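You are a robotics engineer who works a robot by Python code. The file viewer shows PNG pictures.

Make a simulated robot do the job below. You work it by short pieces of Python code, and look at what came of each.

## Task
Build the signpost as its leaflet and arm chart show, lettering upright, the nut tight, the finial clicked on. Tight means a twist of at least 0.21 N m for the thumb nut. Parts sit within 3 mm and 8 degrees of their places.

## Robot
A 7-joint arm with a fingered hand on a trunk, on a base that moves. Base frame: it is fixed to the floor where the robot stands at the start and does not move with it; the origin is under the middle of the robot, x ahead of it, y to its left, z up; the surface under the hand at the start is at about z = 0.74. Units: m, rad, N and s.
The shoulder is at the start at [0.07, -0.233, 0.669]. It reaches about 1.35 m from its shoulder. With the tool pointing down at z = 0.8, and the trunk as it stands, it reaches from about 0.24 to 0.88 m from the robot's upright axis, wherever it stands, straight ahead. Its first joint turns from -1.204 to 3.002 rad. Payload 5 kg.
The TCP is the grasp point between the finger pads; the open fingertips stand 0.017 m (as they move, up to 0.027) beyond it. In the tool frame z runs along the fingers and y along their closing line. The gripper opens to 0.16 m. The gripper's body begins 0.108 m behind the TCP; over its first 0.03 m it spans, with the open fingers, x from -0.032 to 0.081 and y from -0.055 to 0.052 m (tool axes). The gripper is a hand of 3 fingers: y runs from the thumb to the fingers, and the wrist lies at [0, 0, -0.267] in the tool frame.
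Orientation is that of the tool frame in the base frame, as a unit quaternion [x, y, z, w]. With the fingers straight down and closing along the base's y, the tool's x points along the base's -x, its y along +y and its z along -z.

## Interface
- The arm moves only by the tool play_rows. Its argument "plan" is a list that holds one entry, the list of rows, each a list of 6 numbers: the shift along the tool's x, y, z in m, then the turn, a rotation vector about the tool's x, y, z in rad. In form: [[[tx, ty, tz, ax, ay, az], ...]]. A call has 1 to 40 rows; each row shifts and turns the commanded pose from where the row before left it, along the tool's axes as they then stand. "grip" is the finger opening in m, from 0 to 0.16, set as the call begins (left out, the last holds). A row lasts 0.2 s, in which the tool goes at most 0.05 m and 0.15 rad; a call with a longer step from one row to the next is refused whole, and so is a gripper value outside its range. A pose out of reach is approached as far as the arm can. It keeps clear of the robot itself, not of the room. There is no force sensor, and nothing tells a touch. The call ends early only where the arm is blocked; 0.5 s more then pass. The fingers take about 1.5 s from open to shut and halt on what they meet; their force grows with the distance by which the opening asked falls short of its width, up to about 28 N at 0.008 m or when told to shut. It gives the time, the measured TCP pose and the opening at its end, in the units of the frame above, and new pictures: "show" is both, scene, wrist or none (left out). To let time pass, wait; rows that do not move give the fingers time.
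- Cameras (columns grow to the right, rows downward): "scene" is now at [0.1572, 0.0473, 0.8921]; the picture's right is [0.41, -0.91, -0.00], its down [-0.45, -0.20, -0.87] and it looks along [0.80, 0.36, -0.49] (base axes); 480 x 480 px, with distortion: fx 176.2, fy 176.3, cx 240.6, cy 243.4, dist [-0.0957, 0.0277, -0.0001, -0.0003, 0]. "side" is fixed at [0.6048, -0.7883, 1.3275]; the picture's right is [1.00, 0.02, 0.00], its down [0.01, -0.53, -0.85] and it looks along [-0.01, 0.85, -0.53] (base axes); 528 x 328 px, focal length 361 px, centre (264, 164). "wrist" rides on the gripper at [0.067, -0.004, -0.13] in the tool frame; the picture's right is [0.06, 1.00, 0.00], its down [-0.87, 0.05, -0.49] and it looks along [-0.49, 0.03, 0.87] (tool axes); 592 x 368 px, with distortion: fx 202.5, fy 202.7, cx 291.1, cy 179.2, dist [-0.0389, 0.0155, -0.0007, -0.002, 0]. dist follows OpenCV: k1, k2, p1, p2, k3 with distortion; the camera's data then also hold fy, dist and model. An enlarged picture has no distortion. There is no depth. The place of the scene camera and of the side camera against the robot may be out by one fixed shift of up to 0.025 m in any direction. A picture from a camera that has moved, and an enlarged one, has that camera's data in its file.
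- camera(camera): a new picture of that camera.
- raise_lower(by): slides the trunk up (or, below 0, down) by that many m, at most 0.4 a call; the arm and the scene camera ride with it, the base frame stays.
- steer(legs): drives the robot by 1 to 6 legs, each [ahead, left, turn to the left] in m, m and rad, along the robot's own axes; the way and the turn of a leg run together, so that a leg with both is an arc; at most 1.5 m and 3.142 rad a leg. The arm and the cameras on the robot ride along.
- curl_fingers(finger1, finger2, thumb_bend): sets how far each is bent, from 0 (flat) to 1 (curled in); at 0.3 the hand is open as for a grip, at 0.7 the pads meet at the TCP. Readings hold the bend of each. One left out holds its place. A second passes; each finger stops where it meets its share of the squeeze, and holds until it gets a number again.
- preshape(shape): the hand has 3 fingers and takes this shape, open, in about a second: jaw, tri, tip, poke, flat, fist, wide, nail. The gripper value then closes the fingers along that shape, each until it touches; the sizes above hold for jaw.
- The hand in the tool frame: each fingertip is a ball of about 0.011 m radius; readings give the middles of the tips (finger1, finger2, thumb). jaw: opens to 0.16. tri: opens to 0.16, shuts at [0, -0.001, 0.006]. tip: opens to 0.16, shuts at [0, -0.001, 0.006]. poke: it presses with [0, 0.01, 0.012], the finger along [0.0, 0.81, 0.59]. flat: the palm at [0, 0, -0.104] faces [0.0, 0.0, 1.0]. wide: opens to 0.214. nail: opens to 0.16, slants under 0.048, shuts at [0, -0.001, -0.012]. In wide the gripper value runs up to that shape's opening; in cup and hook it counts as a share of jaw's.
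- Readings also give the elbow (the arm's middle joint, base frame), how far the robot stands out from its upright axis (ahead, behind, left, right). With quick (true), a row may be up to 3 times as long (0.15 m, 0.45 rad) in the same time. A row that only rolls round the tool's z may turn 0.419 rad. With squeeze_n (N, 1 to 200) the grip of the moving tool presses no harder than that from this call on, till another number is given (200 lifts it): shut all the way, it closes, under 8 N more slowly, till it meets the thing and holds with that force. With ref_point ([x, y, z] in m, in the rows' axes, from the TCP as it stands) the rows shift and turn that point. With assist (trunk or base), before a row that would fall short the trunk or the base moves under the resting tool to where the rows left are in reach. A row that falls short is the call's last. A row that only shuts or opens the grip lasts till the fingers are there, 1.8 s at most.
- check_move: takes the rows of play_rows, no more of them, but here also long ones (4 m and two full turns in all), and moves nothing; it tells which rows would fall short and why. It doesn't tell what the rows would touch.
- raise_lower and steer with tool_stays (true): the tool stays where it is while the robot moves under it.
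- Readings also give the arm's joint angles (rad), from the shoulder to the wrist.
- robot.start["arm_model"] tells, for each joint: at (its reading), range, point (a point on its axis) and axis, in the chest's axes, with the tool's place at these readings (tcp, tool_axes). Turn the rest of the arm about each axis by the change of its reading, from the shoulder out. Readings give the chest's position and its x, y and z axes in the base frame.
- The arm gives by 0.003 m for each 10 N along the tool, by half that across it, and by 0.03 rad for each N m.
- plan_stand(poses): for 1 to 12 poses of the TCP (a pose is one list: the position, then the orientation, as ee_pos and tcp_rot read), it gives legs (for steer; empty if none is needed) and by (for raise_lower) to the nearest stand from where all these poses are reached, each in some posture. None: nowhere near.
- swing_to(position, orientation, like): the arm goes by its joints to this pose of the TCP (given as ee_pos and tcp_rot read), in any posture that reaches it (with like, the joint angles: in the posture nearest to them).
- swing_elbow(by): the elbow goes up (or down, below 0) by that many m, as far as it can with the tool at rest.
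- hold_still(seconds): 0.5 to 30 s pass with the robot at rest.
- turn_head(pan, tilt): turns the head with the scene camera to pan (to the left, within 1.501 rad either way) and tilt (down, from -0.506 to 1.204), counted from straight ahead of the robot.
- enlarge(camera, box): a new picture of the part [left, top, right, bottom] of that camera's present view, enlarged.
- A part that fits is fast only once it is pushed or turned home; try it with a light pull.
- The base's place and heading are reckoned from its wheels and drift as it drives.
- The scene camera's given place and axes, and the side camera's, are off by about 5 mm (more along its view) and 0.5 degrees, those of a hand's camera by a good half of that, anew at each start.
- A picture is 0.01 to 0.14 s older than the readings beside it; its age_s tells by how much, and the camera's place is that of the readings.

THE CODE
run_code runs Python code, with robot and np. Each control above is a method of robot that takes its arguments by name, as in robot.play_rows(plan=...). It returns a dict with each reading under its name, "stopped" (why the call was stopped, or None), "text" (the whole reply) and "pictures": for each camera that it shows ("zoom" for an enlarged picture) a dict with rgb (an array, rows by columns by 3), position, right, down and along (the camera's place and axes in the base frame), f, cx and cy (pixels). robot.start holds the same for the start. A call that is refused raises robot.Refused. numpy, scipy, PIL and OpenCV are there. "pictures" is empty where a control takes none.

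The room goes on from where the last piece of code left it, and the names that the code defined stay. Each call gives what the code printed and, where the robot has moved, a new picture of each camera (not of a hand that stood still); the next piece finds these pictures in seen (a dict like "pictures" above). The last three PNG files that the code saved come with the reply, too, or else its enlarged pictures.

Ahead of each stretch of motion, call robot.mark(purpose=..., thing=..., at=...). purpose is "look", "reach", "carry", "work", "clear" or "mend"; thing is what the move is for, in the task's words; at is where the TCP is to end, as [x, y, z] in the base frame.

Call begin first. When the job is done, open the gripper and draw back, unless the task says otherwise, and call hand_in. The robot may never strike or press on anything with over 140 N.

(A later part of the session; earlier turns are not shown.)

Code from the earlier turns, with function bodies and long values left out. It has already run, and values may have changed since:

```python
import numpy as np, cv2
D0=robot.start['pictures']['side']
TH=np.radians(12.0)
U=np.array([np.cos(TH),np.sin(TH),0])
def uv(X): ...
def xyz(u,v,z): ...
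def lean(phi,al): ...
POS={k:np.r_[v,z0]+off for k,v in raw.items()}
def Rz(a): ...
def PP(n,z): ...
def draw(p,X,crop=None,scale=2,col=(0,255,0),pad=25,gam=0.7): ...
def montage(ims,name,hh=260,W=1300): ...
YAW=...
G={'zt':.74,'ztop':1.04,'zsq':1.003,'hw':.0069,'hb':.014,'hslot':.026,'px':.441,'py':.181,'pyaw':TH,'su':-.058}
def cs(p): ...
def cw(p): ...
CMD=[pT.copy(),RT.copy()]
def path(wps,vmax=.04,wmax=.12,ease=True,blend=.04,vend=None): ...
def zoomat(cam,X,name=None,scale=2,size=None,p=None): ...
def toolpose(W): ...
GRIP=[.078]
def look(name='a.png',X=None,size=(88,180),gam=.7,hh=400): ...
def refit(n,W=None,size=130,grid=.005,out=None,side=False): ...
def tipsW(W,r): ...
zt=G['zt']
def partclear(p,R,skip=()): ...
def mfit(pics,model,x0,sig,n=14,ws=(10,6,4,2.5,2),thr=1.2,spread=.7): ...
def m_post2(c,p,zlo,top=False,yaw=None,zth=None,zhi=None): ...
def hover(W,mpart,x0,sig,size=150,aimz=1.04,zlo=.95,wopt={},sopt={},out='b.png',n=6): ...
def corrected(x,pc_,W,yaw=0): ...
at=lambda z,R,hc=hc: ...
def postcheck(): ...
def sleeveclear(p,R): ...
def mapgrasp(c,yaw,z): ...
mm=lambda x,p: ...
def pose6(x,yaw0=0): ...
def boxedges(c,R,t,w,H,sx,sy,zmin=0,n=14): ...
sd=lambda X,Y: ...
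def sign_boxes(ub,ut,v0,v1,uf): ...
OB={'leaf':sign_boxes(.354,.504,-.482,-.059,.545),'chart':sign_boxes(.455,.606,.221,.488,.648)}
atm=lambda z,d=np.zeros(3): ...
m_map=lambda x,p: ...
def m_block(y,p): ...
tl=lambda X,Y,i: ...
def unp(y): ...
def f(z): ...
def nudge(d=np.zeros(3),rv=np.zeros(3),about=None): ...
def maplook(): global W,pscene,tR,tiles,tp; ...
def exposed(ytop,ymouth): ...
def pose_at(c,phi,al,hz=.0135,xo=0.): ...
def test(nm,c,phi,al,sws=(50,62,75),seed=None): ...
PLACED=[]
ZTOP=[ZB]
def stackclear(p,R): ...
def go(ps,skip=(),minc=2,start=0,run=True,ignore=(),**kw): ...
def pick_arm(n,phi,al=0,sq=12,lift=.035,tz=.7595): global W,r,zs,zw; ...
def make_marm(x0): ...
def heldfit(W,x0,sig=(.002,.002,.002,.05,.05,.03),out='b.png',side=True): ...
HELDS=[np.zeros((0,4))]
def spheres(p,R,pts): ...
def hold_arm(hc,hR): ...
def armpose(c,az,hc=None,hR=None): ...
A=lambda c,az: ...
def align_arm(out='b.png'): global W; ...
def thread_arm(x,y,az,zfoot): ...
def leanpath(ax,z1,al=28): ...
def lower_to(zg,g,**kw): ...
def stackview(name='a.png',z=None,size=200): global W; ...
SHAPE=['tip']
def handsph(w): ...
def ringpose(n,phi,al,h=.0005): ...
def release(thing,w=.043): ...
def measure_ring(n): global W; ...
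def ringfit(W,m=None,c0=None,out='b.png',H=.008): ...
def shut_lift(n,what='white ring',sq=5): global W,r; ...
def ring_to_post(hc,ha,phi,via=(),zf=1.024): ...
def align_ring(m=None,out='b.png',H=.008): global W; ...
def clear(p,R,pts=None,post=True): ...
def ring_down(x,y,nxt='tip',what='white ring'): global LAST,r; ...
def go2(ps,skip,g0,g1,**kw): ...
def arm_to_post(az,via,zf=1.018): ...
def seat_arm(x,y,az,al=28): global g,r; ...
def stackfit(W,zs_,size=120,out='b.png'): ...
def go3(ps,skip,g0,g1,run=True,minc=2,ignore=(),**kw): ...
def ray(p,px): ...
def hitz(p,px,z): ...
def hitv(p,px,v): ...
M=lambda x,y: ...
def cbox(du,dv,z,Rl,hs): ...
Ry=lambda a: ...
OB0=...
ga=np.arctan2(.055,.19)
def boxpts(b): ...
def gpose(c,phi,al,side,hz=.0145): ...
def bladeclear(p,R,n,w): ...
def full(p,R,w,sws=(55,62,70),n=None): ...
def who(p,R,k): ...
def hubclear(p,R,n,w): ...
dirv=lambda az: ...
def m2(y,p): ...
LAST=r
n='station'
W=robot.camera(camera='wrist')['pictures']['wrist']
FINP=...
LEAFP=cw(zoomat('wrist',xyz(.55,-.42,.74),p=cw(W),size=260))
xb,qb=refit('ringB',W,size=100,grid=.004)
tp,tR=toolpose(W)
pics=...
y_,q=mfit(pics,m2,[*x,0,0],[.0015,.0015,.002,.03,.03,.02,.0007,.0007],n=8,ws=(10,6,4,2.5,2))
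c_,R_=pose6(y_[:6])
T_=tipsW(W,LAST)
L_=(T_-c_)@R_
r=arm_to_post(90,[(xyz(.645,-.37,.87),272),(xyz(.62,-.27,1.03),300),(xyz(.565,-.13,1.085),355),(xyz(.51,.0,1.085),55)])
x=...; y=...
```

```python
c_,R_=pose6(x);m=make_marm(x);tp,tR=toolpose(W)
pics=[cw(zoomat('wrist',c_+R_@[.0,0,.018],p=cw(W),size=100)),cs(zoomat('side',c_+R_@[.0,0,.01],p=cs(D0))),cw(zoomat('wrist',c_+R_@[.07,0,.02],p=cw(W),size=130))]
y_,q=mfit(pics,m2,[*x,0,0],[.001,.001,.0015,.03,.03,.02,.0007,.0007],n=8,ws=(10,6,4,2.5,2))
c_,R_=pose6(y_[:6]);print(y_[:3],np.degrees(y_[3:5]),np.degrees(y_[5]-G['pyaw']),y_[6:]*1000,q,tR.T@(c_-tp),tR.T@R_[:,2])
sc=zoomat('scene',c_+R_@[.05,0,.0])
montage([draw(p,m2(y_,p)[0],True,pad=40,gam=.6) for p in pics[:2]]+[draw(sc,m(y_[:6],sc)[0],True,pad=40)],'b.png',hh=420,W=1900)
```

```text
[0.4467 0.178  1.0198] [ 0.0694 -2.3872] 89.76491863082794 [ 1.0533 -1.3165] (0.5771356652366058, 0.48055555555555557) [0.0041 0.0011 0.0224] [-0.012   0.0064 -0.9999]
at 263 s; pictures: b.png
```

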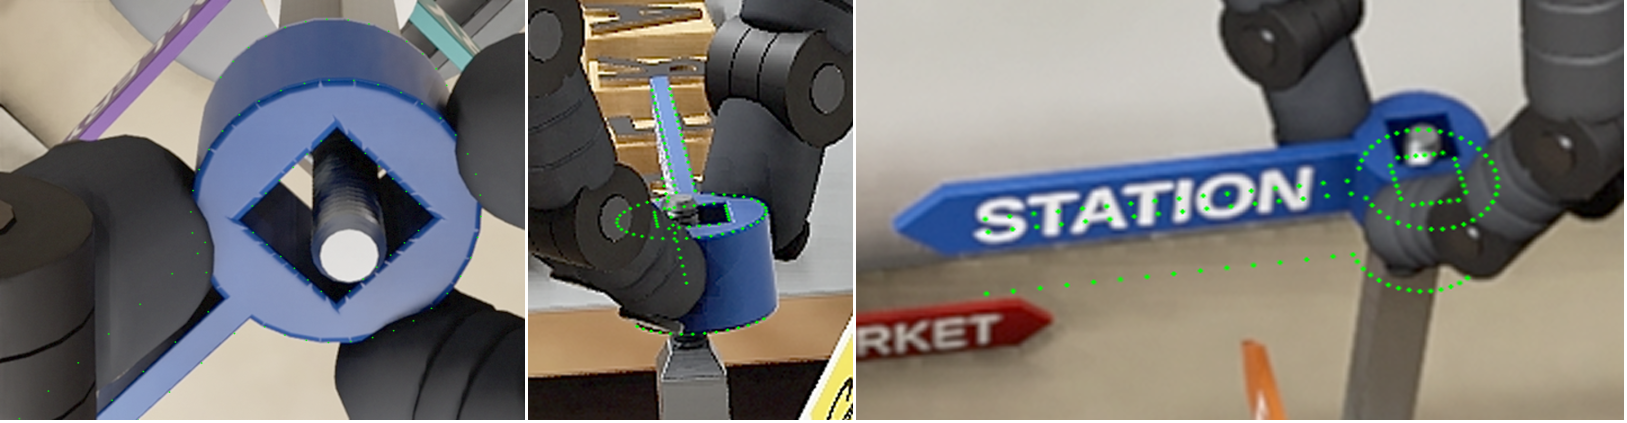

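```python
x=y_[:6].copy();hc,hR=tR.T@(c_-tp),tR.T@R_;hold_arm(hc,hR)
ps,ax,dz=thread_arm(x,y,90,.933)
ps.append((ps[-1][0]-[0,0,.005],ps[-1][1]))
r=go(ps,minc=-3);assert r
stackview();postcheck()
a=zoomat('side',PP('post',.94),p=cs(D0));montage([(255*(a['rgb']/255.)**.7).astype(np.uint8)],'b.png',hh=450)
```

```text
axis [0.4428 0.1792] dz 0.0007363000759932348
rows 9 margin 0.31 J5 row 0 err 0.0001 {'leaf': (98, 8), 'chart': (71, 8), 'tray': (339, 8), 'wall': (207, 0), 'post': (3, 3)} end q [ 1.92  0.66 -2.21  2.03 -1.08  0.09 -0.99] sw 62
 parts ('gardens', 250) 8 stack ('stack', 6) 8
t 266.1 stopped None pos [0.4392, 0.1819, 0.9506] uv [0.4674 0.0866 0.9506] rot [0.948, -0.317, -0.006, -0.001] grip 0.0199
 q [ 1.93   0.667 -2.206  2.037 -1.086  0.079 -0.984] margin 0.36 J3 sw 62 chest [-0.2532, 0.2472, 1.3693] base [-0.2572, 0.2538, 0.214]
 err mm [-1.2938 -0.6586  0.9033] rot mrad [ 6.8953 -2.8627 -2.1458] tips [[0.015, 0.0221, 0.0058], [-0.0148, 0.0133, 0.0055], [-0.0002, -0.0232, 0.0046]]
post in side view mm [-0.1045  0.727 ] (0.5608513030743718, 0.7625)
at 266 s; pictures: scene, wrist, side, a.png, b.png
```

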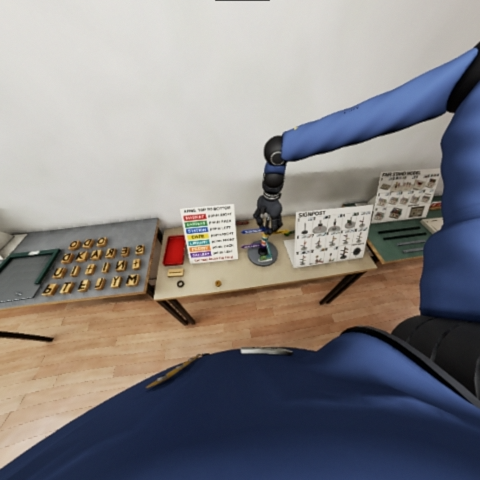

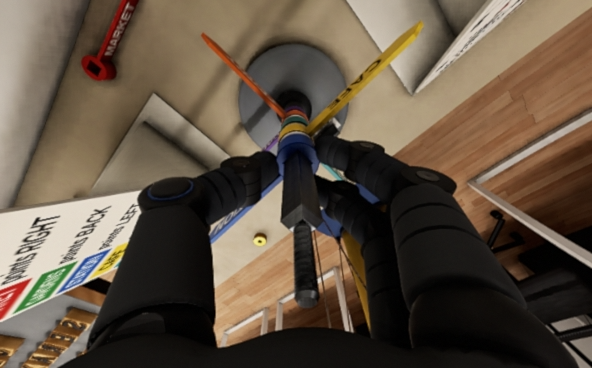

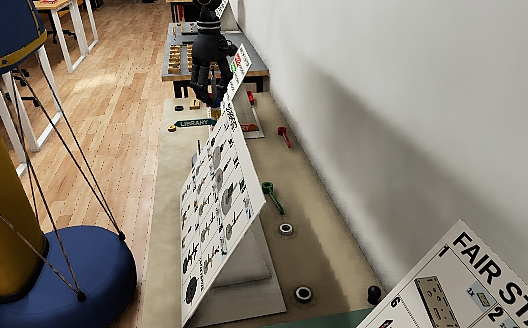

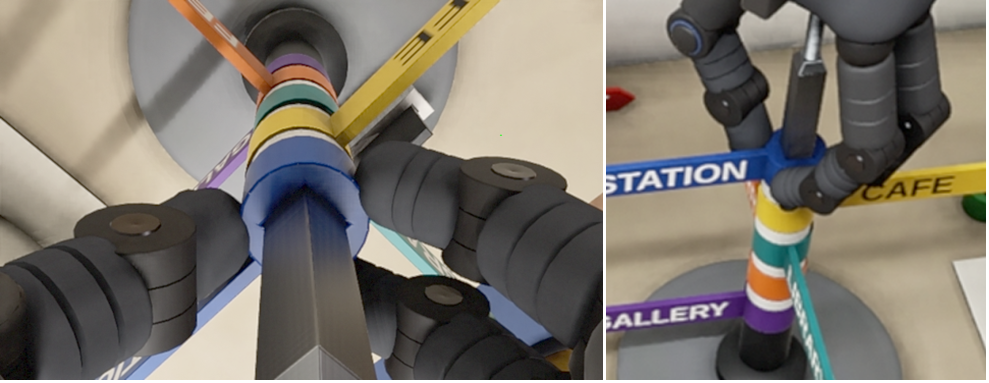

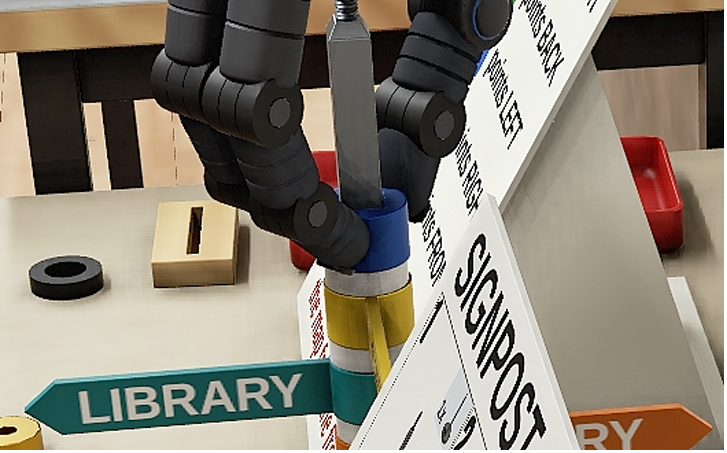

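```python
PLACED.append((.929,90));ZTOP[0]=.949;HELDS[0]=np.zeros((0,4))
k=LEAFP['rgb'].shape[0]/370;x0_=1189
for nm,px,z in(('plate corner',(1393,287),.7425),('plate back',(1585,0),.7425),('plate end',(1189,141),.7425),('gusset foot',(1480,95),.7425),('gusset base',(1290,0),.7425)):
    print(nm,uv(hitz(LEAFP,((px[0]-x0_)*k,px[1]*k),z)))
a=cs(zoomat('side',xyz(.5,-.33,.85),p=cs(D0),size=330))
Rl=Rz(np.radians(0));cl0=np.array([.546,-.27,0.])
def lbox(du,dv,z,Rb,hs): return (cl0+[du,dv,z],Rb,np.array(hs))
OB['leaf']=[OB0['leaf'][0],lbox(-.095,0,.741,np.eye(3),[.095,.212,.002]),lbox(-.011-.029-.03*np.cos(ga),0,.8425-.03*np.sin(ga),Ry(-ga),[.03,.135,.105])]
X=np.vstack([boxpts(b_) for b_ in OB['leaf']]);pw=cw(zoomat('wrist',xyz(.5,-.1,.8),p=cw(W),size=200))
montage([draw(a,X,scale=1),draw(pw,X,scale=1)],'a.png',hh=520,W=1800)
```

```text
plate corner [ 0.5462 -0.4814  0.7425]
plate back [ 0.545  -0.3524  0.7425]
plate end [ 0.4695 -0.4846  0.7425]
gusset foot [ 0.5353 -0.3979  0.7425]
gusset base [ 0.4794 -0.4194  0.7425]
at 266 s; pictures: a.png
```

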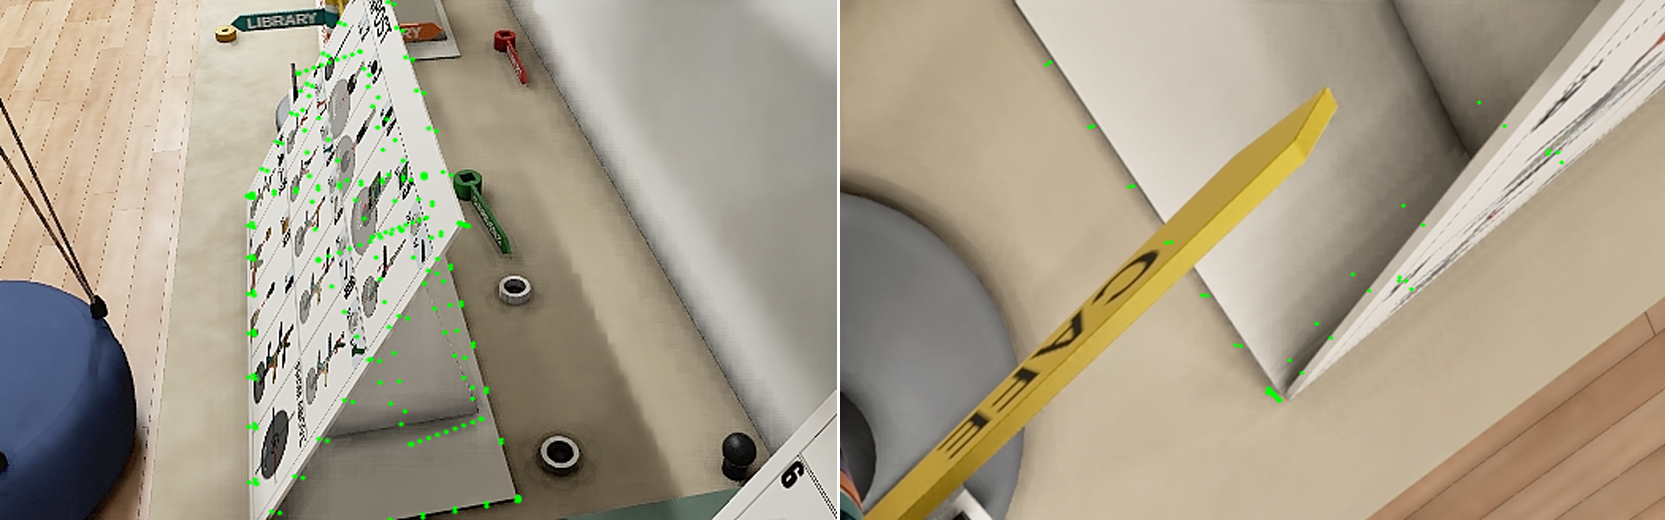

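```python
SHAPE[0]='nail'
for nm in('ringB','ringA'):
    for phi in(170,185,200,320,335,345):
        p,R=ringpose(nm,phi,0);GRIP[0]=.039;print(nm,phi,partclear(p,R,[nm]+(['gardens'] if nm=='ringA' else [])),end=' ');full(p,R,.039,sws=(55,65))
SHAPE[0]='tip';n='gardens'
for phi in(127,140,235,250,275):
    p,R=gpose(POS[n],phi,0,0);GRIP[0]=.043;print(phi,'closed blade %.1f'%bladeclear(p,R,n,.0215),partclear(p,R,[n]),stackclear(p,R),end=' ');full(p,R,.043,sws=(55,65))
GRIP[0]=.02
```

```text
ringB 170 ('finial', 100) wall 116 tray 877 table 0.5  | sw55 m0.39(J3) J7 0.34 l22 c594 | sw65 m0.39(J5) J7 0.23 l22 c594
ringB 185 ('finial', 97) wall 116 tray 878 table 0.5  | sw55 m0.39(J3) J7 0.08 l14 c594 | sw65 m0.39(J5) J7 -0.03 l14 c594
ringB 200 ('finial', 80) wall 115 tray 877 table 0.5  | sw55 m0.39(J3) J7 -0.19 l8 c594 | sw65 m0.39(J5) J7 -0.29 l8 c594
ringB 320 ('finial', 92) wall 82 tray 876 table 0.5  | sw55 m0.38(J3) J7 -2.28 l3 c591 | sw65 m0.39(J5) J7 -2.38 l3 c591
ringB 335 ('finial', 93) wall 71 tray 865 table 0.5  | sw55 m0.38(J3) J7 -2.54 l6 c580 | sw65 m0.36(J7) J7 -2.65 l6 c580
ringB 345 ('finial', 93) wall 66 tray 860 table 0.5  | sw55 m0.29(J7) J7 -2.71 l10 c576 | sw65 m0.18(J7) J7 -2.82 l10 c576
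ringA 170 ('ringB', 93) wall 106 tray 688 table 0.5  | sw55 m0.29(J3) J7 0.69 l7 c405 | sw65 m0.43(J5) J7 0.60 l7 c405
ringA 185 ('ringB', 93) wall 106 tray 688 table 0.5  | sw55 m0.29(J3) J7 0.43 l7 c405 | sw65 m0.43(J5) J7 0.34 l7 c405
ringA 200 ('ringB', 102) wall 106 tray 688 table 0.5  | sw55 m0.29(J3) J7 0.17 l13 c405 | sw65 m0.43(J5) J7 0.08 l13 c405
ringA 320 ('ringB', 113) wall 70 tray 687 table 0.5  | sw55 m0.29(J3) J7 -1.92 l11 c402 | sw65 m0.43(J5) J7 -2.01 l11 c402
ringA 335 ('ringB', 108) wall 59 tray 675 table 0.5  | sw55 m0.29(J3) J7 -2.19 l16 c391 | sw65 m0.43(J5) J7 -2.28 l16 c391
ringA 345 ('ringB', 108) wall 55 tray 671 table 0.5  | sw55 m0.29(J3) J7 -2.36 l21 c387 | sw65 m0.43(J5) J7 -2.45 l21 c387
127 closed blade 7.8 ('ringA', 122) ('arm270@0.90', 42) wall 101 tray 537 table 3.0  | sw55 m0.25(J3) J7 1.74 l4 c232 | sw65 m0.43(J5) J7 1.67 l4 c232
140 closed blade 4.5 ('ringA', 114) ('arm270@0.90', 29) wall 106 tray 535 table 3.0  | sw55 m0.25(J3) J7 1.52 l10 c247 | sw65 m0.43(J5) J7 1.44 l10 c247
235 closed blade 4.0 ('ringA', 119) ('arm270@0.90', 77) wall 94 tray 543 table 3.0  | sw55 m0.25(J3) J7 -0.14 l2 c260 | sw65 m0.43(J5) J7 -0.22 l2 c260
250 closed blade 7.9 ('ringA', 130) ('arm270@0.90', 77) wall 86 tray 553 table 3.0  | sw55 m0.25(J3) J7 -0.41 l2 c268 | sw65 m0.43(J5) J7 -0.48 l2 c268
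275 closed blade 8.1 ('ringA', 130) ('arm270@0.90', 80) wall 82 tray 566 table 3.0  | sw55 m0.25(J3) J7 -0.84 l4 c267 | sw65 m0.43(J5) J7 -0.92 l4 c267
at 266 s; pictures: none, as the robot has not moved
```

```python
OB['plates']=[OB['leaf'].pop(1),OB['chart'].pop(1)]
SHAPE[0]='nail'
for g_ in(.03,.06,.1,.16):
    GRIP[0]=g_;print(g_,stackclear(*CMD),{k:int(v*1000) for k,v in clear(*CMD).items()})
pg,Rg=ringpose('ringB',335,0,.0003)
ps=path([(xyz(.485,.078,1.025),lean(310,0)),(xyz(.56,.02,1.06),lean(315,0)),(xyz(.60,-.22,.99),lean(326,0)),(xyz(.593,-.435,.86),Rg),(pg+[0,0,.045],Rg)],vmax=.045,wmax=.14,blend=.03,vend=.014)
GRIP[0]=.16;go3(ps,['ringB'],.16,.039,run=False)
SHAPE[0]='tip';GRIP[0]=.02
```

```text
0.03 ('stack', 5) {'leaf': 95, 'chart': 83, 'tray': 417, 'plates': 233, 'wall': 207, 'post': 6}
0.06 ('arm90@0.93', 17) {'leaf': 90, 'chart': 76, 'tray': 408, 'plates': 229, 'wall': 203, 'post': 6}
0.1 ('arm90@0.93', 31) {'leaf': 86, 'chart': 65, 'tray': 396, 'plates': 223, 'wall': 195, 'post': 6}
0.16 ('arm90@0.93', 53) {'leaf': 83, 'chart': 38, 'tray': 379, 'plates': 216, 'wall': 180, 'post': 6}
rows 19 margin 0.20 J3 row 15 err 0.0000 {'leaf': (31, 12), 'chart': (87, 0), 'tray': (426, 0), 'plates': (44, 18), 'wall': (64, 10), 'post': (8, 1)} end q [ 1.65  0.95 -2.36  1.09 -0.92  0.35 -2.47] sw 51
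  {'leaf': (31, 12), 'chart': (40, 0), 'tray': (386, 0), 'plates': (44, 18), 'wall': (64, 10), 'post': (16, 0), 'part': (104, 18, 'finial'), 'stack': (47, 0, 'arm90@0.93')}
NOT RUN 16
at 266 s; pictures: none, as the robot has not moved
```

```python
robot.mark(purpose='clear',thing='STATION arm',at=[float(v) for v in ps[3][0]])
r=robot.preshape(shape='nail');LAST=r;SHAPE[0]='nail';GRIP[0]=.16
robot.mark(purpose='reach',thing='white ring',at=[float(v) for v in pg])
r=go3(ps,['ringB'],.16,.039,squeeze_n=5);assert r
e=measure_ring('ringB');print(uv(POS['ringB']))
FINP.append(cw(zoomat('wrist',POS['finial']+[0,0,.018],p=cw(W),size=100)))
a=zoomat('side',PP('post',.94),p=cs(D0))
montage([(255*(p['rgb']/255.)**.6).astype(np.uint8) for p in (FINP[-1],a)],'a.png',hh=420,W=1500)
```

```text
rows 19 margin 0.20 J3 row 15 err 0.0000 {'leaf': (31, 12), 'chart': (87, 0), 'tray': (426, 0), 'plates': (44, 18), 'wall': (64, 10), 'post': (8, 1)} end q [ 1.65  0.95 -2.36  1.09 -0.92  0.35 -2.47] sw 51
  {'leaf': (31, 12), 'chart': (40, 0), 'tray': (386, 0), 'plates': (44, 18), 'wall': (64, 10), 'post': (16, 0), 'part': (104, 18, 'finial'), 'stack': (47, 0, 'arm90@0.93')}
t 271.4 stopped None pos [0.6678, -0.3256, 0.7843] uv [ 0.5855 -0.4573  0.7843] rot [0.993, -0.116, 0.001, -0.002] grip 0.039
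 q [ 1.587  0.995 -2.185  1.073 -1.025  0.276 -2.539] margin 0.38 J3 sw 58 chest [-0.2528, 0.2444, 1.3658] base [-0.2572, 0.2538, 0.214]
 err mm [-1.4206 -4.0265 -0.531 ] rot mrad [ 3.7488 -2.4406 -5.6885] tips [[0.0151, 0.03, -0.0112], [-0.0147, 0.0301, -0.0124], [0.0, -0.0313, -0.0124]]
ringB [ 0.6665 -0.32    0.0147  0.0104] d mm [-2.5  2.6] (0.1353060032134751, 0.9880952380952381)
toolerr [ 1.2152 -3.4452  0.2535]
[ 0.5854 -0.4516  0.7395]
at 271 s; pictures: scene, wrist, side, a.png
```

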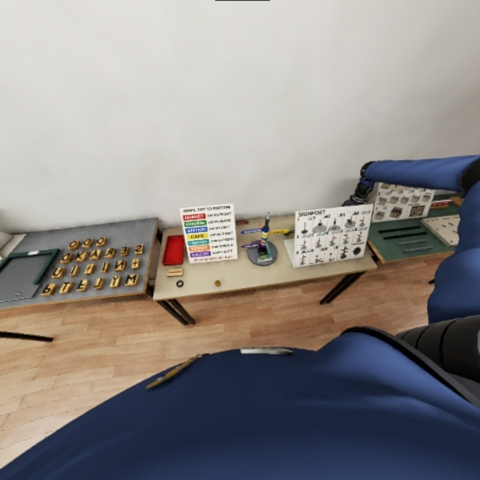

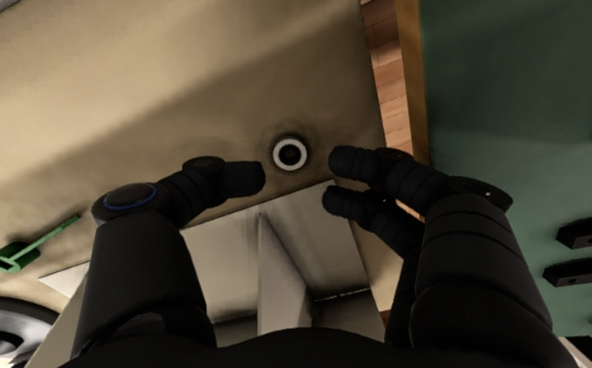

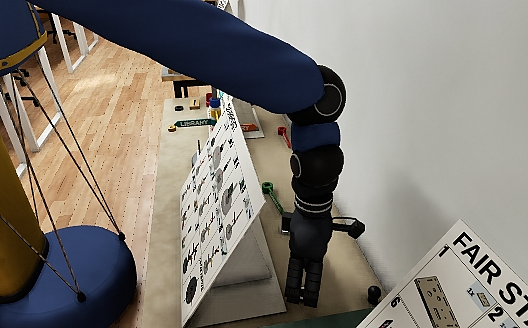

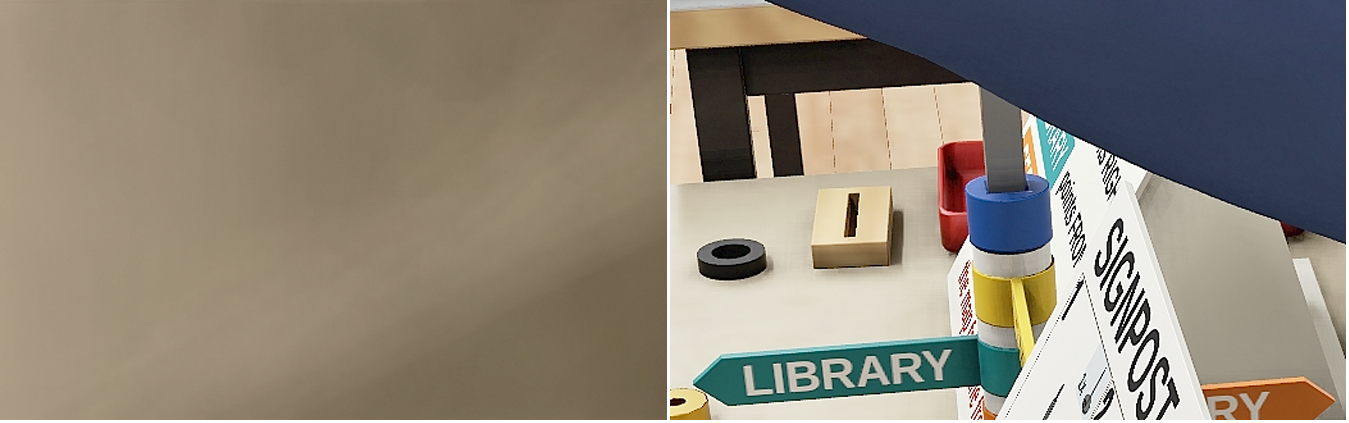

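```python
FINP.pop()
pg,Rg=ringpose('ringB',335,0,.0003);pg=pg-e*[.5,.5,0]
ps=path([(pg+[0,0,.022],Rg),(pg,Rg)],vmax=.016,vend=.005,blend=.008)
r=go(ps,['ringB'],minc=1);assert r
W=robot.camera(camera='wrist')['pictures']['wrist'];x,q=refit('ringB',W,size=100,grid=.003);tp,tR=toolpose(W);o_=tR.T@(np.r_[x[:2],zt]-tp);print('ring in tool mm',o_*1000)
if abs(o_[0])<.0035 and abs(o_[1])<.005: shut_lift('ringB'); x,hc,ha=ringfit(W)
else: W,zs,zw=look('a.png',X=PP('ringB',zt+.005),size=(88,130))
```

```text
rows 5 margin 0.38 J3 row 0 err 0.0001 {'leaf': (35, 4), 'chart': (584, 1), 'tray': (860, 4), 'plates': (4, 4), 'wall': (71, 0), 'post': (450, 4)} end q [ 1.51  0.96 -2.18  1.04 -0.96  0.29 -2.52] sw 55
 parts ('finial', 95) 4 stack ('arm270@0.90', 358) 1
t 272.8 stopped None pos [0.6659, -0.3187, 0.74] uv [ 0.5851 -0.4502  0.74  ] rot [0.993, -0.116, 0.001, -0.002] grip 0.039
 q [ 1.511  0.97  -2.175  1.042 -0.967  0.276 -2.525] margin 0.39 J3 sw 56 chest [-0.2526, 0.2445, 1.3658] base [-0.2572, 0.2538, 0.214]
 err mm [-0.2087 -1.4048  0.169 ] rot mrad [ 3.7488 -2.4406 -5.6885] tips [[0.0151, 0.03, -0.0112], [-0.0147, 0.0301, -0.0124], [0.0, -0.0313, -0.0124]]
ringB [ 0.6655 -0.3189  0.0148  0.0105] d mm [-1.   1.1] (0.2227783421046352, 0.9880952380952381)
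ring in tool mm [-1.0614  0.8786  1.5408]
grip 0.0178 t 274.2 bend [0.71, 0.72, 0.55] tips [[0.0149, 0.0193, -0.0119], [-0.0149, 0.0168, -0.0118], [-0.0004, -0.0228, -0.0134]] err [ 0.0913 -1.0048 -0.131 ]
t 275.7 stopped None pos [0.6661, -0.3197, 0.7718] uv [ 0.5851 -0.4512  0.7718] rot [0.993, -0.116, 0.002, -0.003] grip 0.0172
 q [ 1.564  0.995 -2.171  1.082 -1.011  0.262 -2.529] margin 0.39 J3 sw 58 chest [-0.2528, 0.2445, 1.3658] base [-0.2572, 0.2538, 0.214]
 err mm [-0.0087 -2.4048 -0.031 ] rot mrad [ 5.51   -4.6546 -5.6885] tips [[0.015, 0.0205, -0.0117], [-0.0149, 0.0168, -0.0118], [-0.0003, -0.0218, -0.0128]]
ring [ 0.6653 -0.3207  0.7694] tilt [-0.0087 -2.5981] (0.36089339145211186, 0.6666666666666666) foot in tool [-0.0003  0.0008  0.0034] axis [-0.0413  0.0064 -0.9991]
at 276 s; pictures: scene, wrist, side, b.png
```

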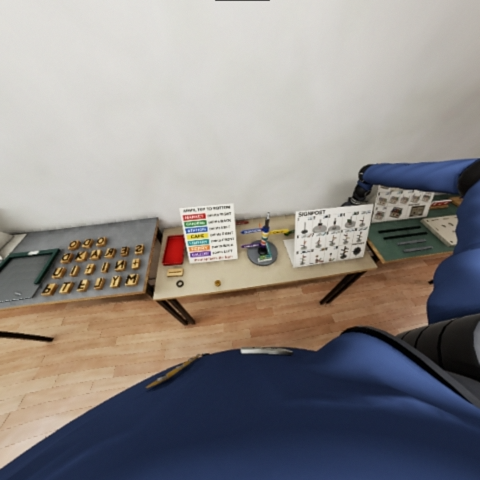

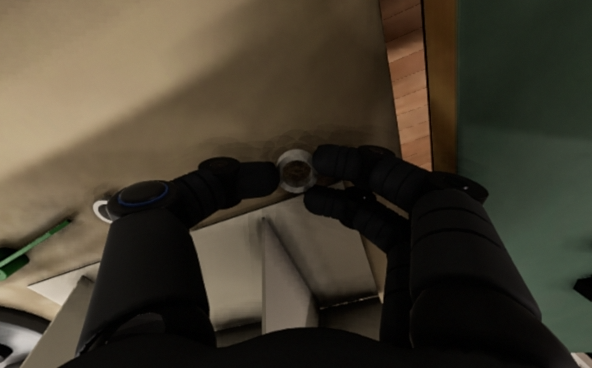

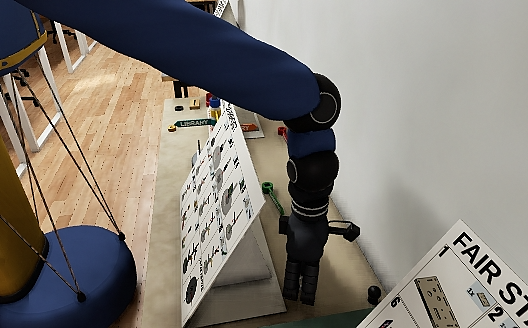

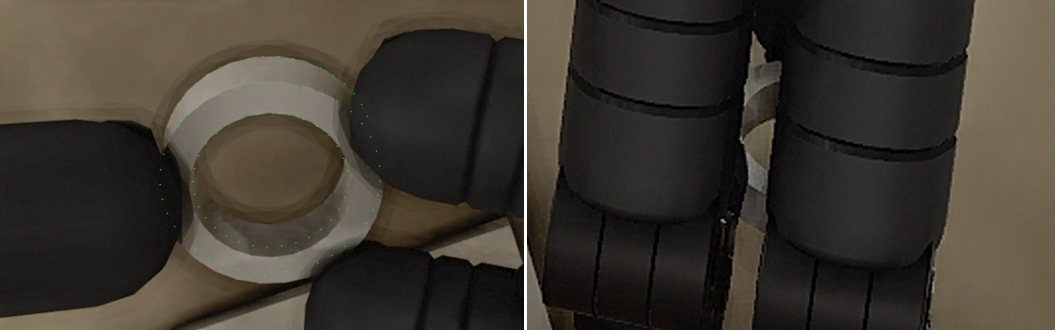

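```python
hc=np.array([0.,.0008,.0005]);ha=np.array([-.01,.005,-1.]);ha/=np.linalg.norm(ha)
via=[(xyz(.595,-.42,.89),lean(332,0)),(xyz(.585,-.2,1.04),lean(315,0)),(xyz(.52,.0,1.075),lean(297,0))]
r=ring_to_post(hc,ha,290,via)
if r: x,y=align_ring()
```

```text
near tip [0. 0. 0. 0. 0. 0.]
rows 26 margin 0.10 J5 row 12 err 0.0001 {'leaf': (26, 5), 'chart': (127, 24), 'tray': (476, 24), 'plates': (48, 0), 'wall': (65, 3), 'post': (5, 23)} end q [ 1.91  0.73 -2.    2.04 -1.28  0.15 -0.64] sw 72
 parts ('finial', 103) 0 stack ('stack', 75) 24
t 281.0 stopped None pos [0.4459, 0.1809, 1.026] uv [0.4738 0.0842 1.026 ] rot [0.873, -0.487, -0.006, 0.001] grip 0.0169
 q [ 1.988  0.709 -2.101  2.051 -1.206  0.171 -0.621] margin 0.26 J5 sw 67 chest [-0.2528, 0.2476, 1.367] base [-0.2572, 0.2538, 0.214]
 err mm [0.9168 1.079  1.504 ] rot mrad [-1.7865  1.9457 -5.4147] tips [[0.015, 0.0205, -0.0117], [-0.0149, 0.0168, -0.0118], [-0.0003, -0.0218, -0.0128]]
ring [0.4464 0.1784 1.0266] tilt [-0.5335 -0.8028] (0.670269855806193, 0.6111111111111112) foot in tool [ 0.0015  0.0005 -0.0013] tip [0.4435 0.1788 1.045 ] (0.15846952349088747, 1.0) 
 ring-tip mm [ 2.8749 -0.4555] toolerr [1.0222 0.0733 0.7776]
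at 281 s; pictures: scene, wrist, side, b.png
```

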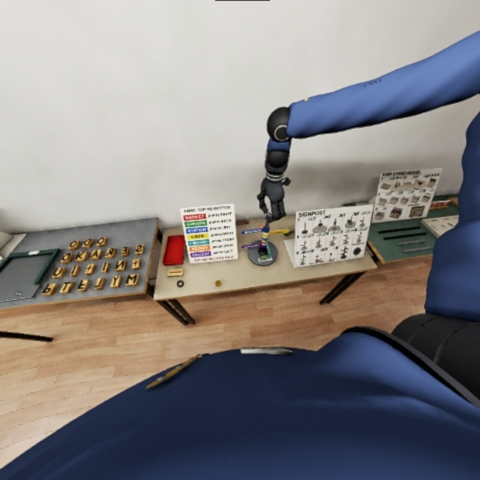

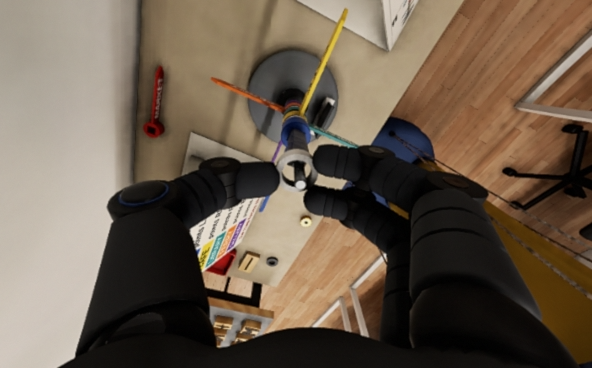

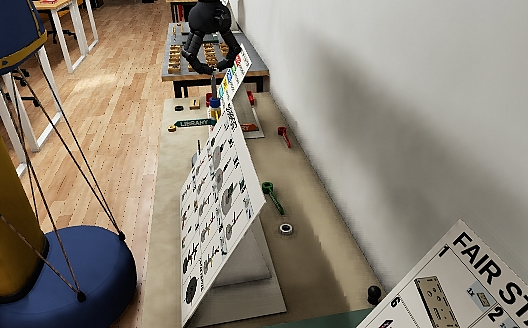

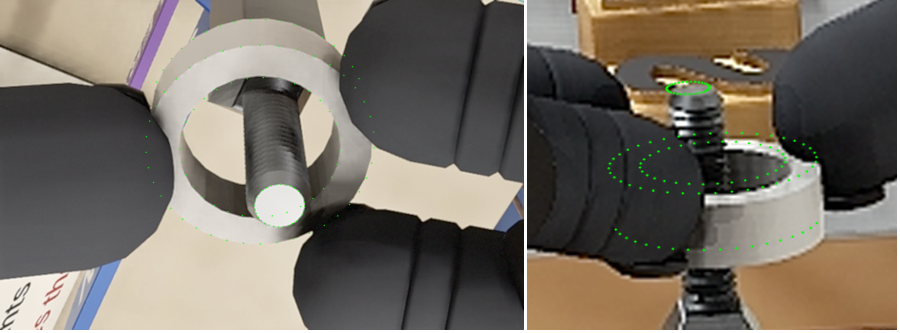

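```python
x[:2]+=[-.0005,.0009]
ZTOP[0]=.949+.004
ring_down(x,y);ZTOP[0]=.958; stackview()
n='gardens'
for phi in(240,260,275):
    pg,Rg=pose_at(POS[n],phi,0,.0145)
    ps=path([(xyz(.49,.08,1.02),lean(288,0)),(xyz(.58,.04,1.03),lean((288+phi)/2,0)),(xyz(.612,-.06,.93),lean(phi,0)),(pg+[0,0,.075]+.008*U,Rg),(pg+[0,0,.04],Rg)],vmax=.04,wmax=.14,blend=.03,vend=.014)
    go3(ps,[n],.16,.043,run=False)
```

```text
rows 7 margin 0.27 J5 row 0 err 0.0001 {'leaf': (96, 6), 'chart': (103, 6), 'tray': (439, 6), 'plates': (242, 6), 'wall': (195, 0), 'post': (0, 3)} end q [ 1.89  0.7  -2.14  2.03 -1.14  0.08 -0.64] sw 66
 parts ('gardens', 269) 6 stack ('stack', 2) 6
t 282.9 stopped None pos [0.4404, 0.1796, 0.9558] uv [0.4681 0.0841 0.9558] rot [0.874, -0.487, -0.003, -0.001] grip 0.0167
 q [ 1.892  0.7   -2.135  2.037 -1.147  0.065 -0.63 ] margin 0.32 J5 sw 66 chest [-0.2527, 0.2477, 1.3674] base [-0.2572, 0.2538, 0.214]
 err mm [-2.515   0.2015  1.3   ] rot mrad [-1.1961 -5.2502 -4.4647] tips [[0.0157, 0.0185, -0.0123], [-0.0148, 0.0164, -0.0115], [-0.0003, -0.0218, -0.0128]]
rows 14 margin 0.25 J5 row 4 err 0.0000 {'leaf': (36, 11), 'chart': (112, 0), 'tray': (441, 0), 'plates': (40, 13), 'wall': (70, 8), 'post': (-10, 2)} end q [ 1.68  0.78 -2.22  1.57 -0.99  0.08 -0.25] sw 60
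  {'leaf': (36, 8), 'chart': (89, 0), 'tray': (419, 0), 'plates': (40, 13), 'wall': (70, 8), 'post': (-7, 3), 'part': (132, 13, 'ringA'), 'stack': (34, 1, 'stack')}
NOT RUN -7
rows 13 margin 0.25 J5 row 4 err 0.0000 {'leaf': (27, 12), 'chart': (112, 0), 'tray': (441, 0), 'plates': (40, 12), 'wall': (63, 8), 'post': (-6, 2)} end q [ 1.68  0.77 -2.22  1.57 -0.99  0.08 -0.6 ] sw 60
  {'leaf': (27, 12), 'chart': (89, 0), 'tray': (419, 0), 'plates': (40, 12), 'wall': (63, 8), 'post': (-5, 2), 'part': (144, 12, 'ringA'), 'stack': (35, 1, 'stack')}
NOT RUN -5
rows 13 margin 0.25 J5 row 4 err 0.0000 {'leaf': (21, 12), 'chart': (112, 0), 'tray': (441, 0), 'plates': (40, 12), 'wall': (62, 8), 'post': (-6, 2)} end q [ 1.68  0.77 -2.22  1.57 -0.99  0.08 -0.86] sw 60
  {'leaf': (21, 12), 'chart': (89, 0), 'tray': (419, 0), 'plates': (40, 12), 'wall': (62, 8), 'post': (-4, 2), 'part': (137, 12, 'ringA'), 'stack': (35, 1, 'stack')}
NOT RUN -4
at 284 s; pictures: scene, wrist, side, a.png
```

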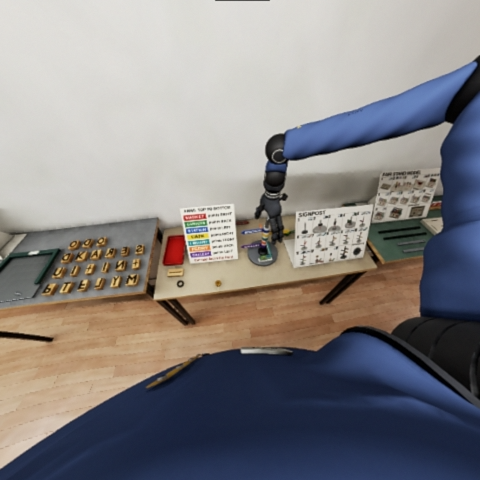

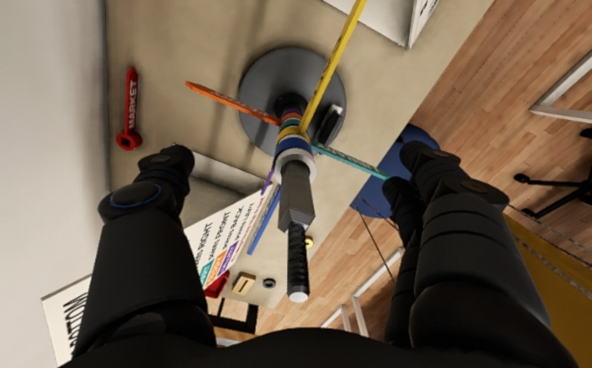

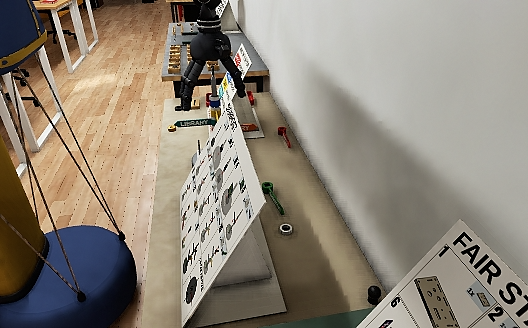

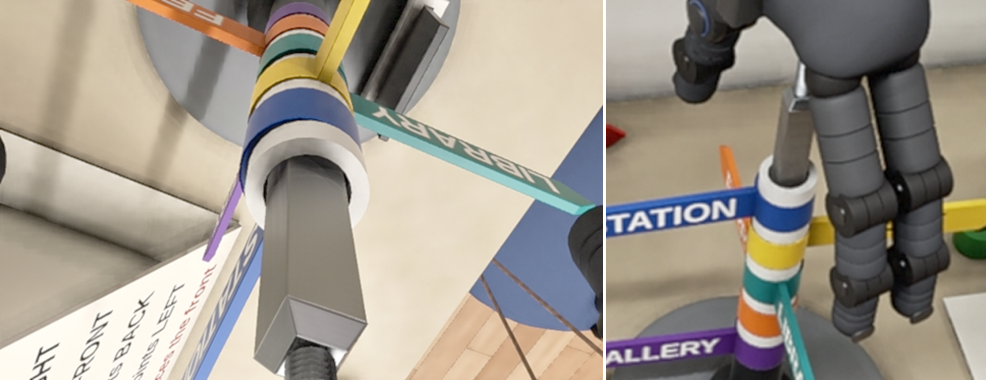

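```python
phi=242;pg,Rg=pose_at(POS[n],phi,0,.0135)
robot.mark(purpose='reach',thing='GARDENS arm',at=[float(v) for v in pg])
ps=path([(xyz(.488,.04,1.02),lean(288,0)),(xyz(.585,.015,1.02),lean(268,0)),(xyz(.615,-.06,.92),lean(248,0)),(pg+[0,0,.075]+.008*U,Rg),(pg+[0,0,.04],Rg)],vmax=.04,wmax=.14,blend=.025,vend=.014)
r=go3(ps,[n],.16,.043,minc=7,squeeze_n=12)
if r:
    W,zs,zw=look('a.png',X=POS[n]+[0,0,.02],size=(88,200));refit(n,W,size=130,grid=.004,out='b.png');print(toolpose(W)[0]-CMD[0])
```

```text
rows 13 margin 0.25 J5 row 4 err 0.0000 {'leaf': (34, 7), 'chart': (119, 0), 'tray': (448, 0), 'plates': (39, 12), 'wall': (64, 8), 'post': (14, 1)} end q [ 1.68  0.78 -2.22  1.57 -0.99  0.08 -0.29] sw 60
  {'leaf': (33, 7), 'chart': (93, 0), 'tray': (422, 0), 'plates': (39, 12), 'wall': (64, 8), 'post': (18, 0), 'part': (133, 12, 'ringA'), 'stack': (38, 1, 'stack')}
t 286.9 stopped None pos [0.598, 0.0255, 0.8] uv [ 0.5902 -0.0994  0.8   ] rot [-0.6, 0.8, 0.0, 0.002] grip 0.042
 q [ 1.658  0.789 -2.18   1.573 -1.019  0.054 -0.293] margin 0.39 J3 sw 62 chest [-0.2521, 0.2454, 1.37] base [-0.2572, 0.2538, 0.214]
 err mm [ 0.7574 -1.6689  1.469 ] rot mrad [ 2.4073 -3.1945 -4.5414] tips [[0.0151, 0.0322, 0.0073], [-0.0147, 0.0312, 0.0069], [-0.0002, -0.0341, 0.0044]]
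gardens [ 0.5953  0.0276 -1.2166  0.0155  0.0074] d mm [-0.  -0.1] (0.24378083835734582, 0.7608695652173914)
[ 0.0014 -0.0025  0.0025]
at 287 s; pictures: scene, wrist, side, a.png, b.png
```

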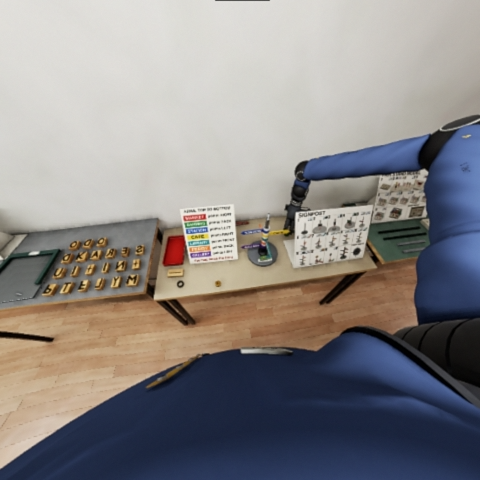

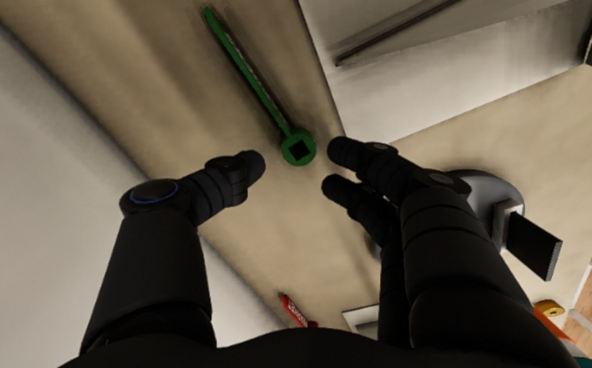

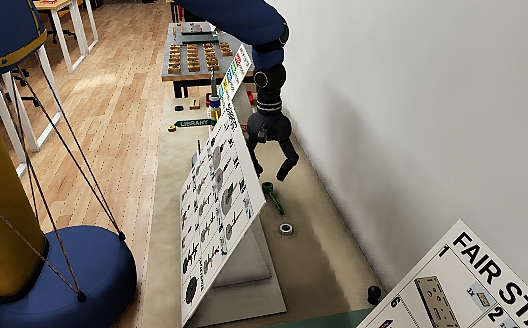

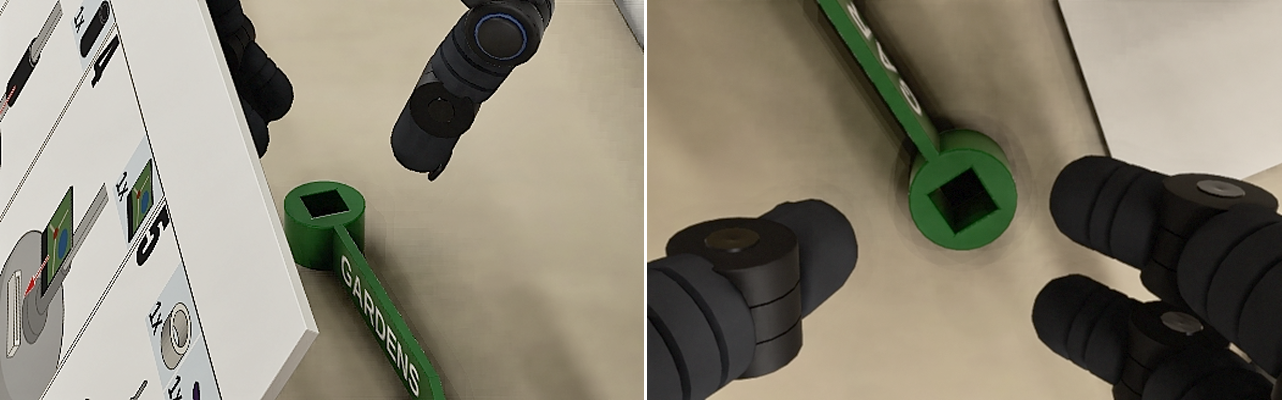

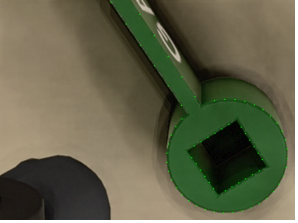

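```python
W=robot.camera(camera='wrist')['pictures']['wrist']; pick_arm(n,242,0,tz=.7588)
tp,tR=toolpose(W); x,hc,hR=heldfit(W,[*(tp+tR@[0,.002,.0205]),0,0,YAW[n]])
```

```text
gardens [ 0.5953  0.0276 -1.2166  0.0155  0.0074] d mm [-0.  -0.2] (0.22120795695700146, 0.7608695652173914)
toolerr [ 1.4155 -2.4954  2.5347]
rows 4 margin 0.38 J3 row 3 err 0.0001 {'leaf': (34, 3), 'chart': (261, 0), 'tray': (545, 3), 'plates': (1, 3), 'wall': (89, 0), 'post': (136, 3)} end q [ 1.59  0.76 -2.19  1.53 -0.97  0.04 -0.31] sw 61
 parts ('ringA', 124) 3 stack ('arm270@0.90', 74) 0
t 288.1 stopped None pos [0.5967, 0.028, 0.7606] uv [ 0.5895 -0.0967  0.7606] rot [-0.6, 0.8, 0.0, 0.002] grip 0.0421
 q [ 1.599  0.773 -2.178  1.532 -0.979  0.033 -0.307] margin 0.39 J3 sw 61 chest [-0.2521, 0.2456, 1.37] base [-0.2572, 0.2538, 0.214]
 err mm [ 0.0363 -0.0145  1.8   ] rot mrad [ 2.4073 -3.1945 -4.5414] tips [[0.0151, 0.0322, 0.0073], [-0.0147, 0.0312, 0.0069], [-0.0002, -0.0341, 0.0044]]
grip 0.0201 t 289.4 bend [0.65, 0.65, 0.65] tips [[0.015, 0.0193, 0.0072], [-0.0149, 0.0209, 0.0063], [0.0003, -0.023, 0.005]] err [ 0.1363 -0.2145  1.9   ]
t 290.5 stopped None pos [0.5955, 0.0287, 0.7962] uv [ 0.5885 -0.0957  0.7962] rot [-0.6, 0.8, -0.001, 0.003] grip 0.0201
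 q [ 1.655  0.789 -2.187  1.573 -1.009  0.051 -0.29 ] margin 0.38 J3 sw 62 chest [-0.2531, 0.2468, 1.3697] base [-0.2572, 0.2538, 0.214]
 err mm [-1.1637  0.6855  2.4   ] rot mrad [ 2.0136 -5.9954 -4.5414] tips [[0.0149, 0.0208, 0.0062], [-0.0149, 0.0209, 0.0063], [0.0005, -0.0222, 0.0053]]
arm [0.5952 0.0294 0.774 ] tilt [ 0.7288 -1.8414] yaw -82.46700237255719 (0.5022462559440269, 0.3958333333333333) foot in tool [-0.0026  0.002   0.0215] axis [ 0.0174  0.0234 -0.9996]
at 291 s; pictures: scene, wrist, side, a.png, b.png
```

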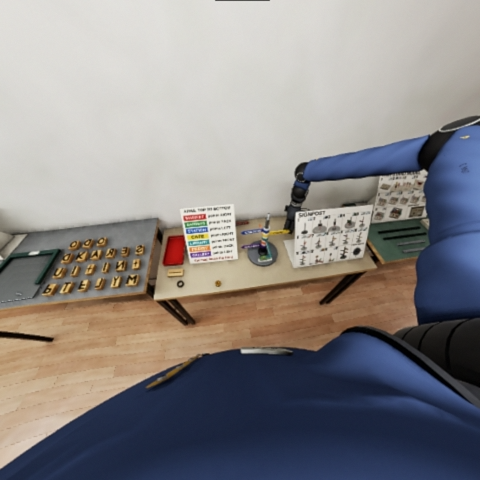

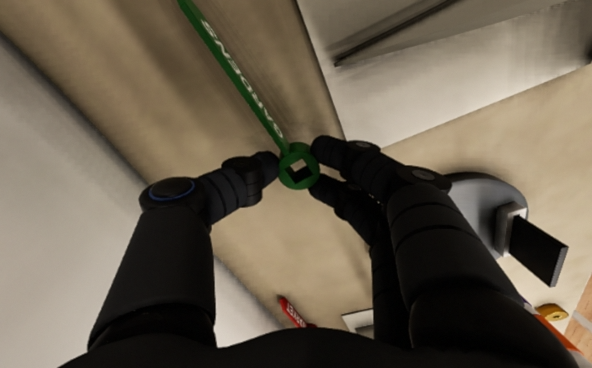

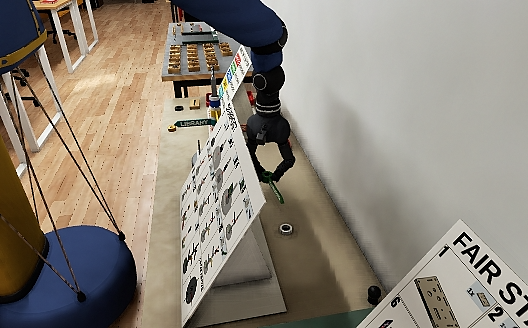

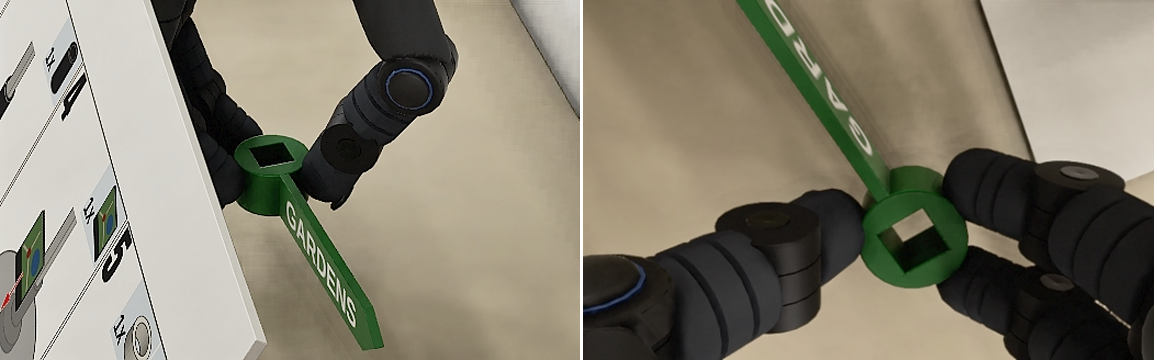

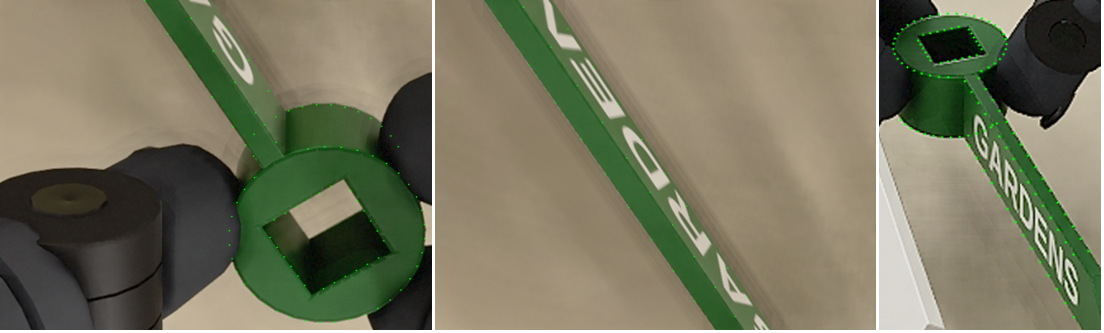

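```python
r=arm_to_post(360,[(xyz(.60,-.08,.87),282),(xyz(.585,-.02,1.01),312),(xyz(.525,.045,1.075),345)])
if r: x,y,b,hc2,hR2=align_arm()
```

```text
near tip [0. 0. 0. 0. 0. 0.]
rows 21 margin 0.14 J5 row 11 err 0.0001 {'leaf': (25, 4), 'chart': (123, 19), 'tray': (468, 19), 'plates': (52, 0), 'wall': (78, 3), 'post': (10, 18)} end q [ 1.97  0.7  -2.06  2.05 -1.27  0.17 -1.21] sw 69
 parts ('ringA', 60) 0 stack ('stack', 62) 19
t 294.8 stopped None pos [0.4474, 0.1785, 1.0401] uv [0.4747 0.0816 1.0401] rot [0.978, -0.21, 0.008, 0.013] grip 0.0205
 q [ 2.044  0.672 -2.15   2.059 -1.197  0.183 -1.192] margin 0.27 J5 sw 64 chest [-0.2531, 0.2472, 1.3691] base [-0.2572, 0.2538, 0.214]
 err mm [ 0.0334 -2.2297  0.6348] rot mrad [-0.2859 -3.8719 -3.4253] tips [[0.0149, 0.0208, 0.0062], [-0.0149, 0.0209, 0.0063], [0.0005, -0.0222, 0.0053]]
arm foot [0.4473 0.1763 1.0197] tilt [-1.3636 -0.3161] yaw -0.0777806497210882 (0.3945506540023747, 0.36666666666666664) 
 tip [0.4456 0.1779 1.0459] (0.11296505240142043, 1.0) shank [0.4471 0.176 ] 9.775120350552227 (0.7817212837965622, 0.4166666666666667) 
 hub-tip mm [ 1.6335 -1.3346] hub-shank [0.1308 0.5508] toolerr [ 2.7535 -2.5903  1.0763] [-1.5405 -2.0719 -0.7102] ee err [ 0.0334 -2.2297  0.6348]
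at 295 s; pictures: scene, wrist, side, b.png
```

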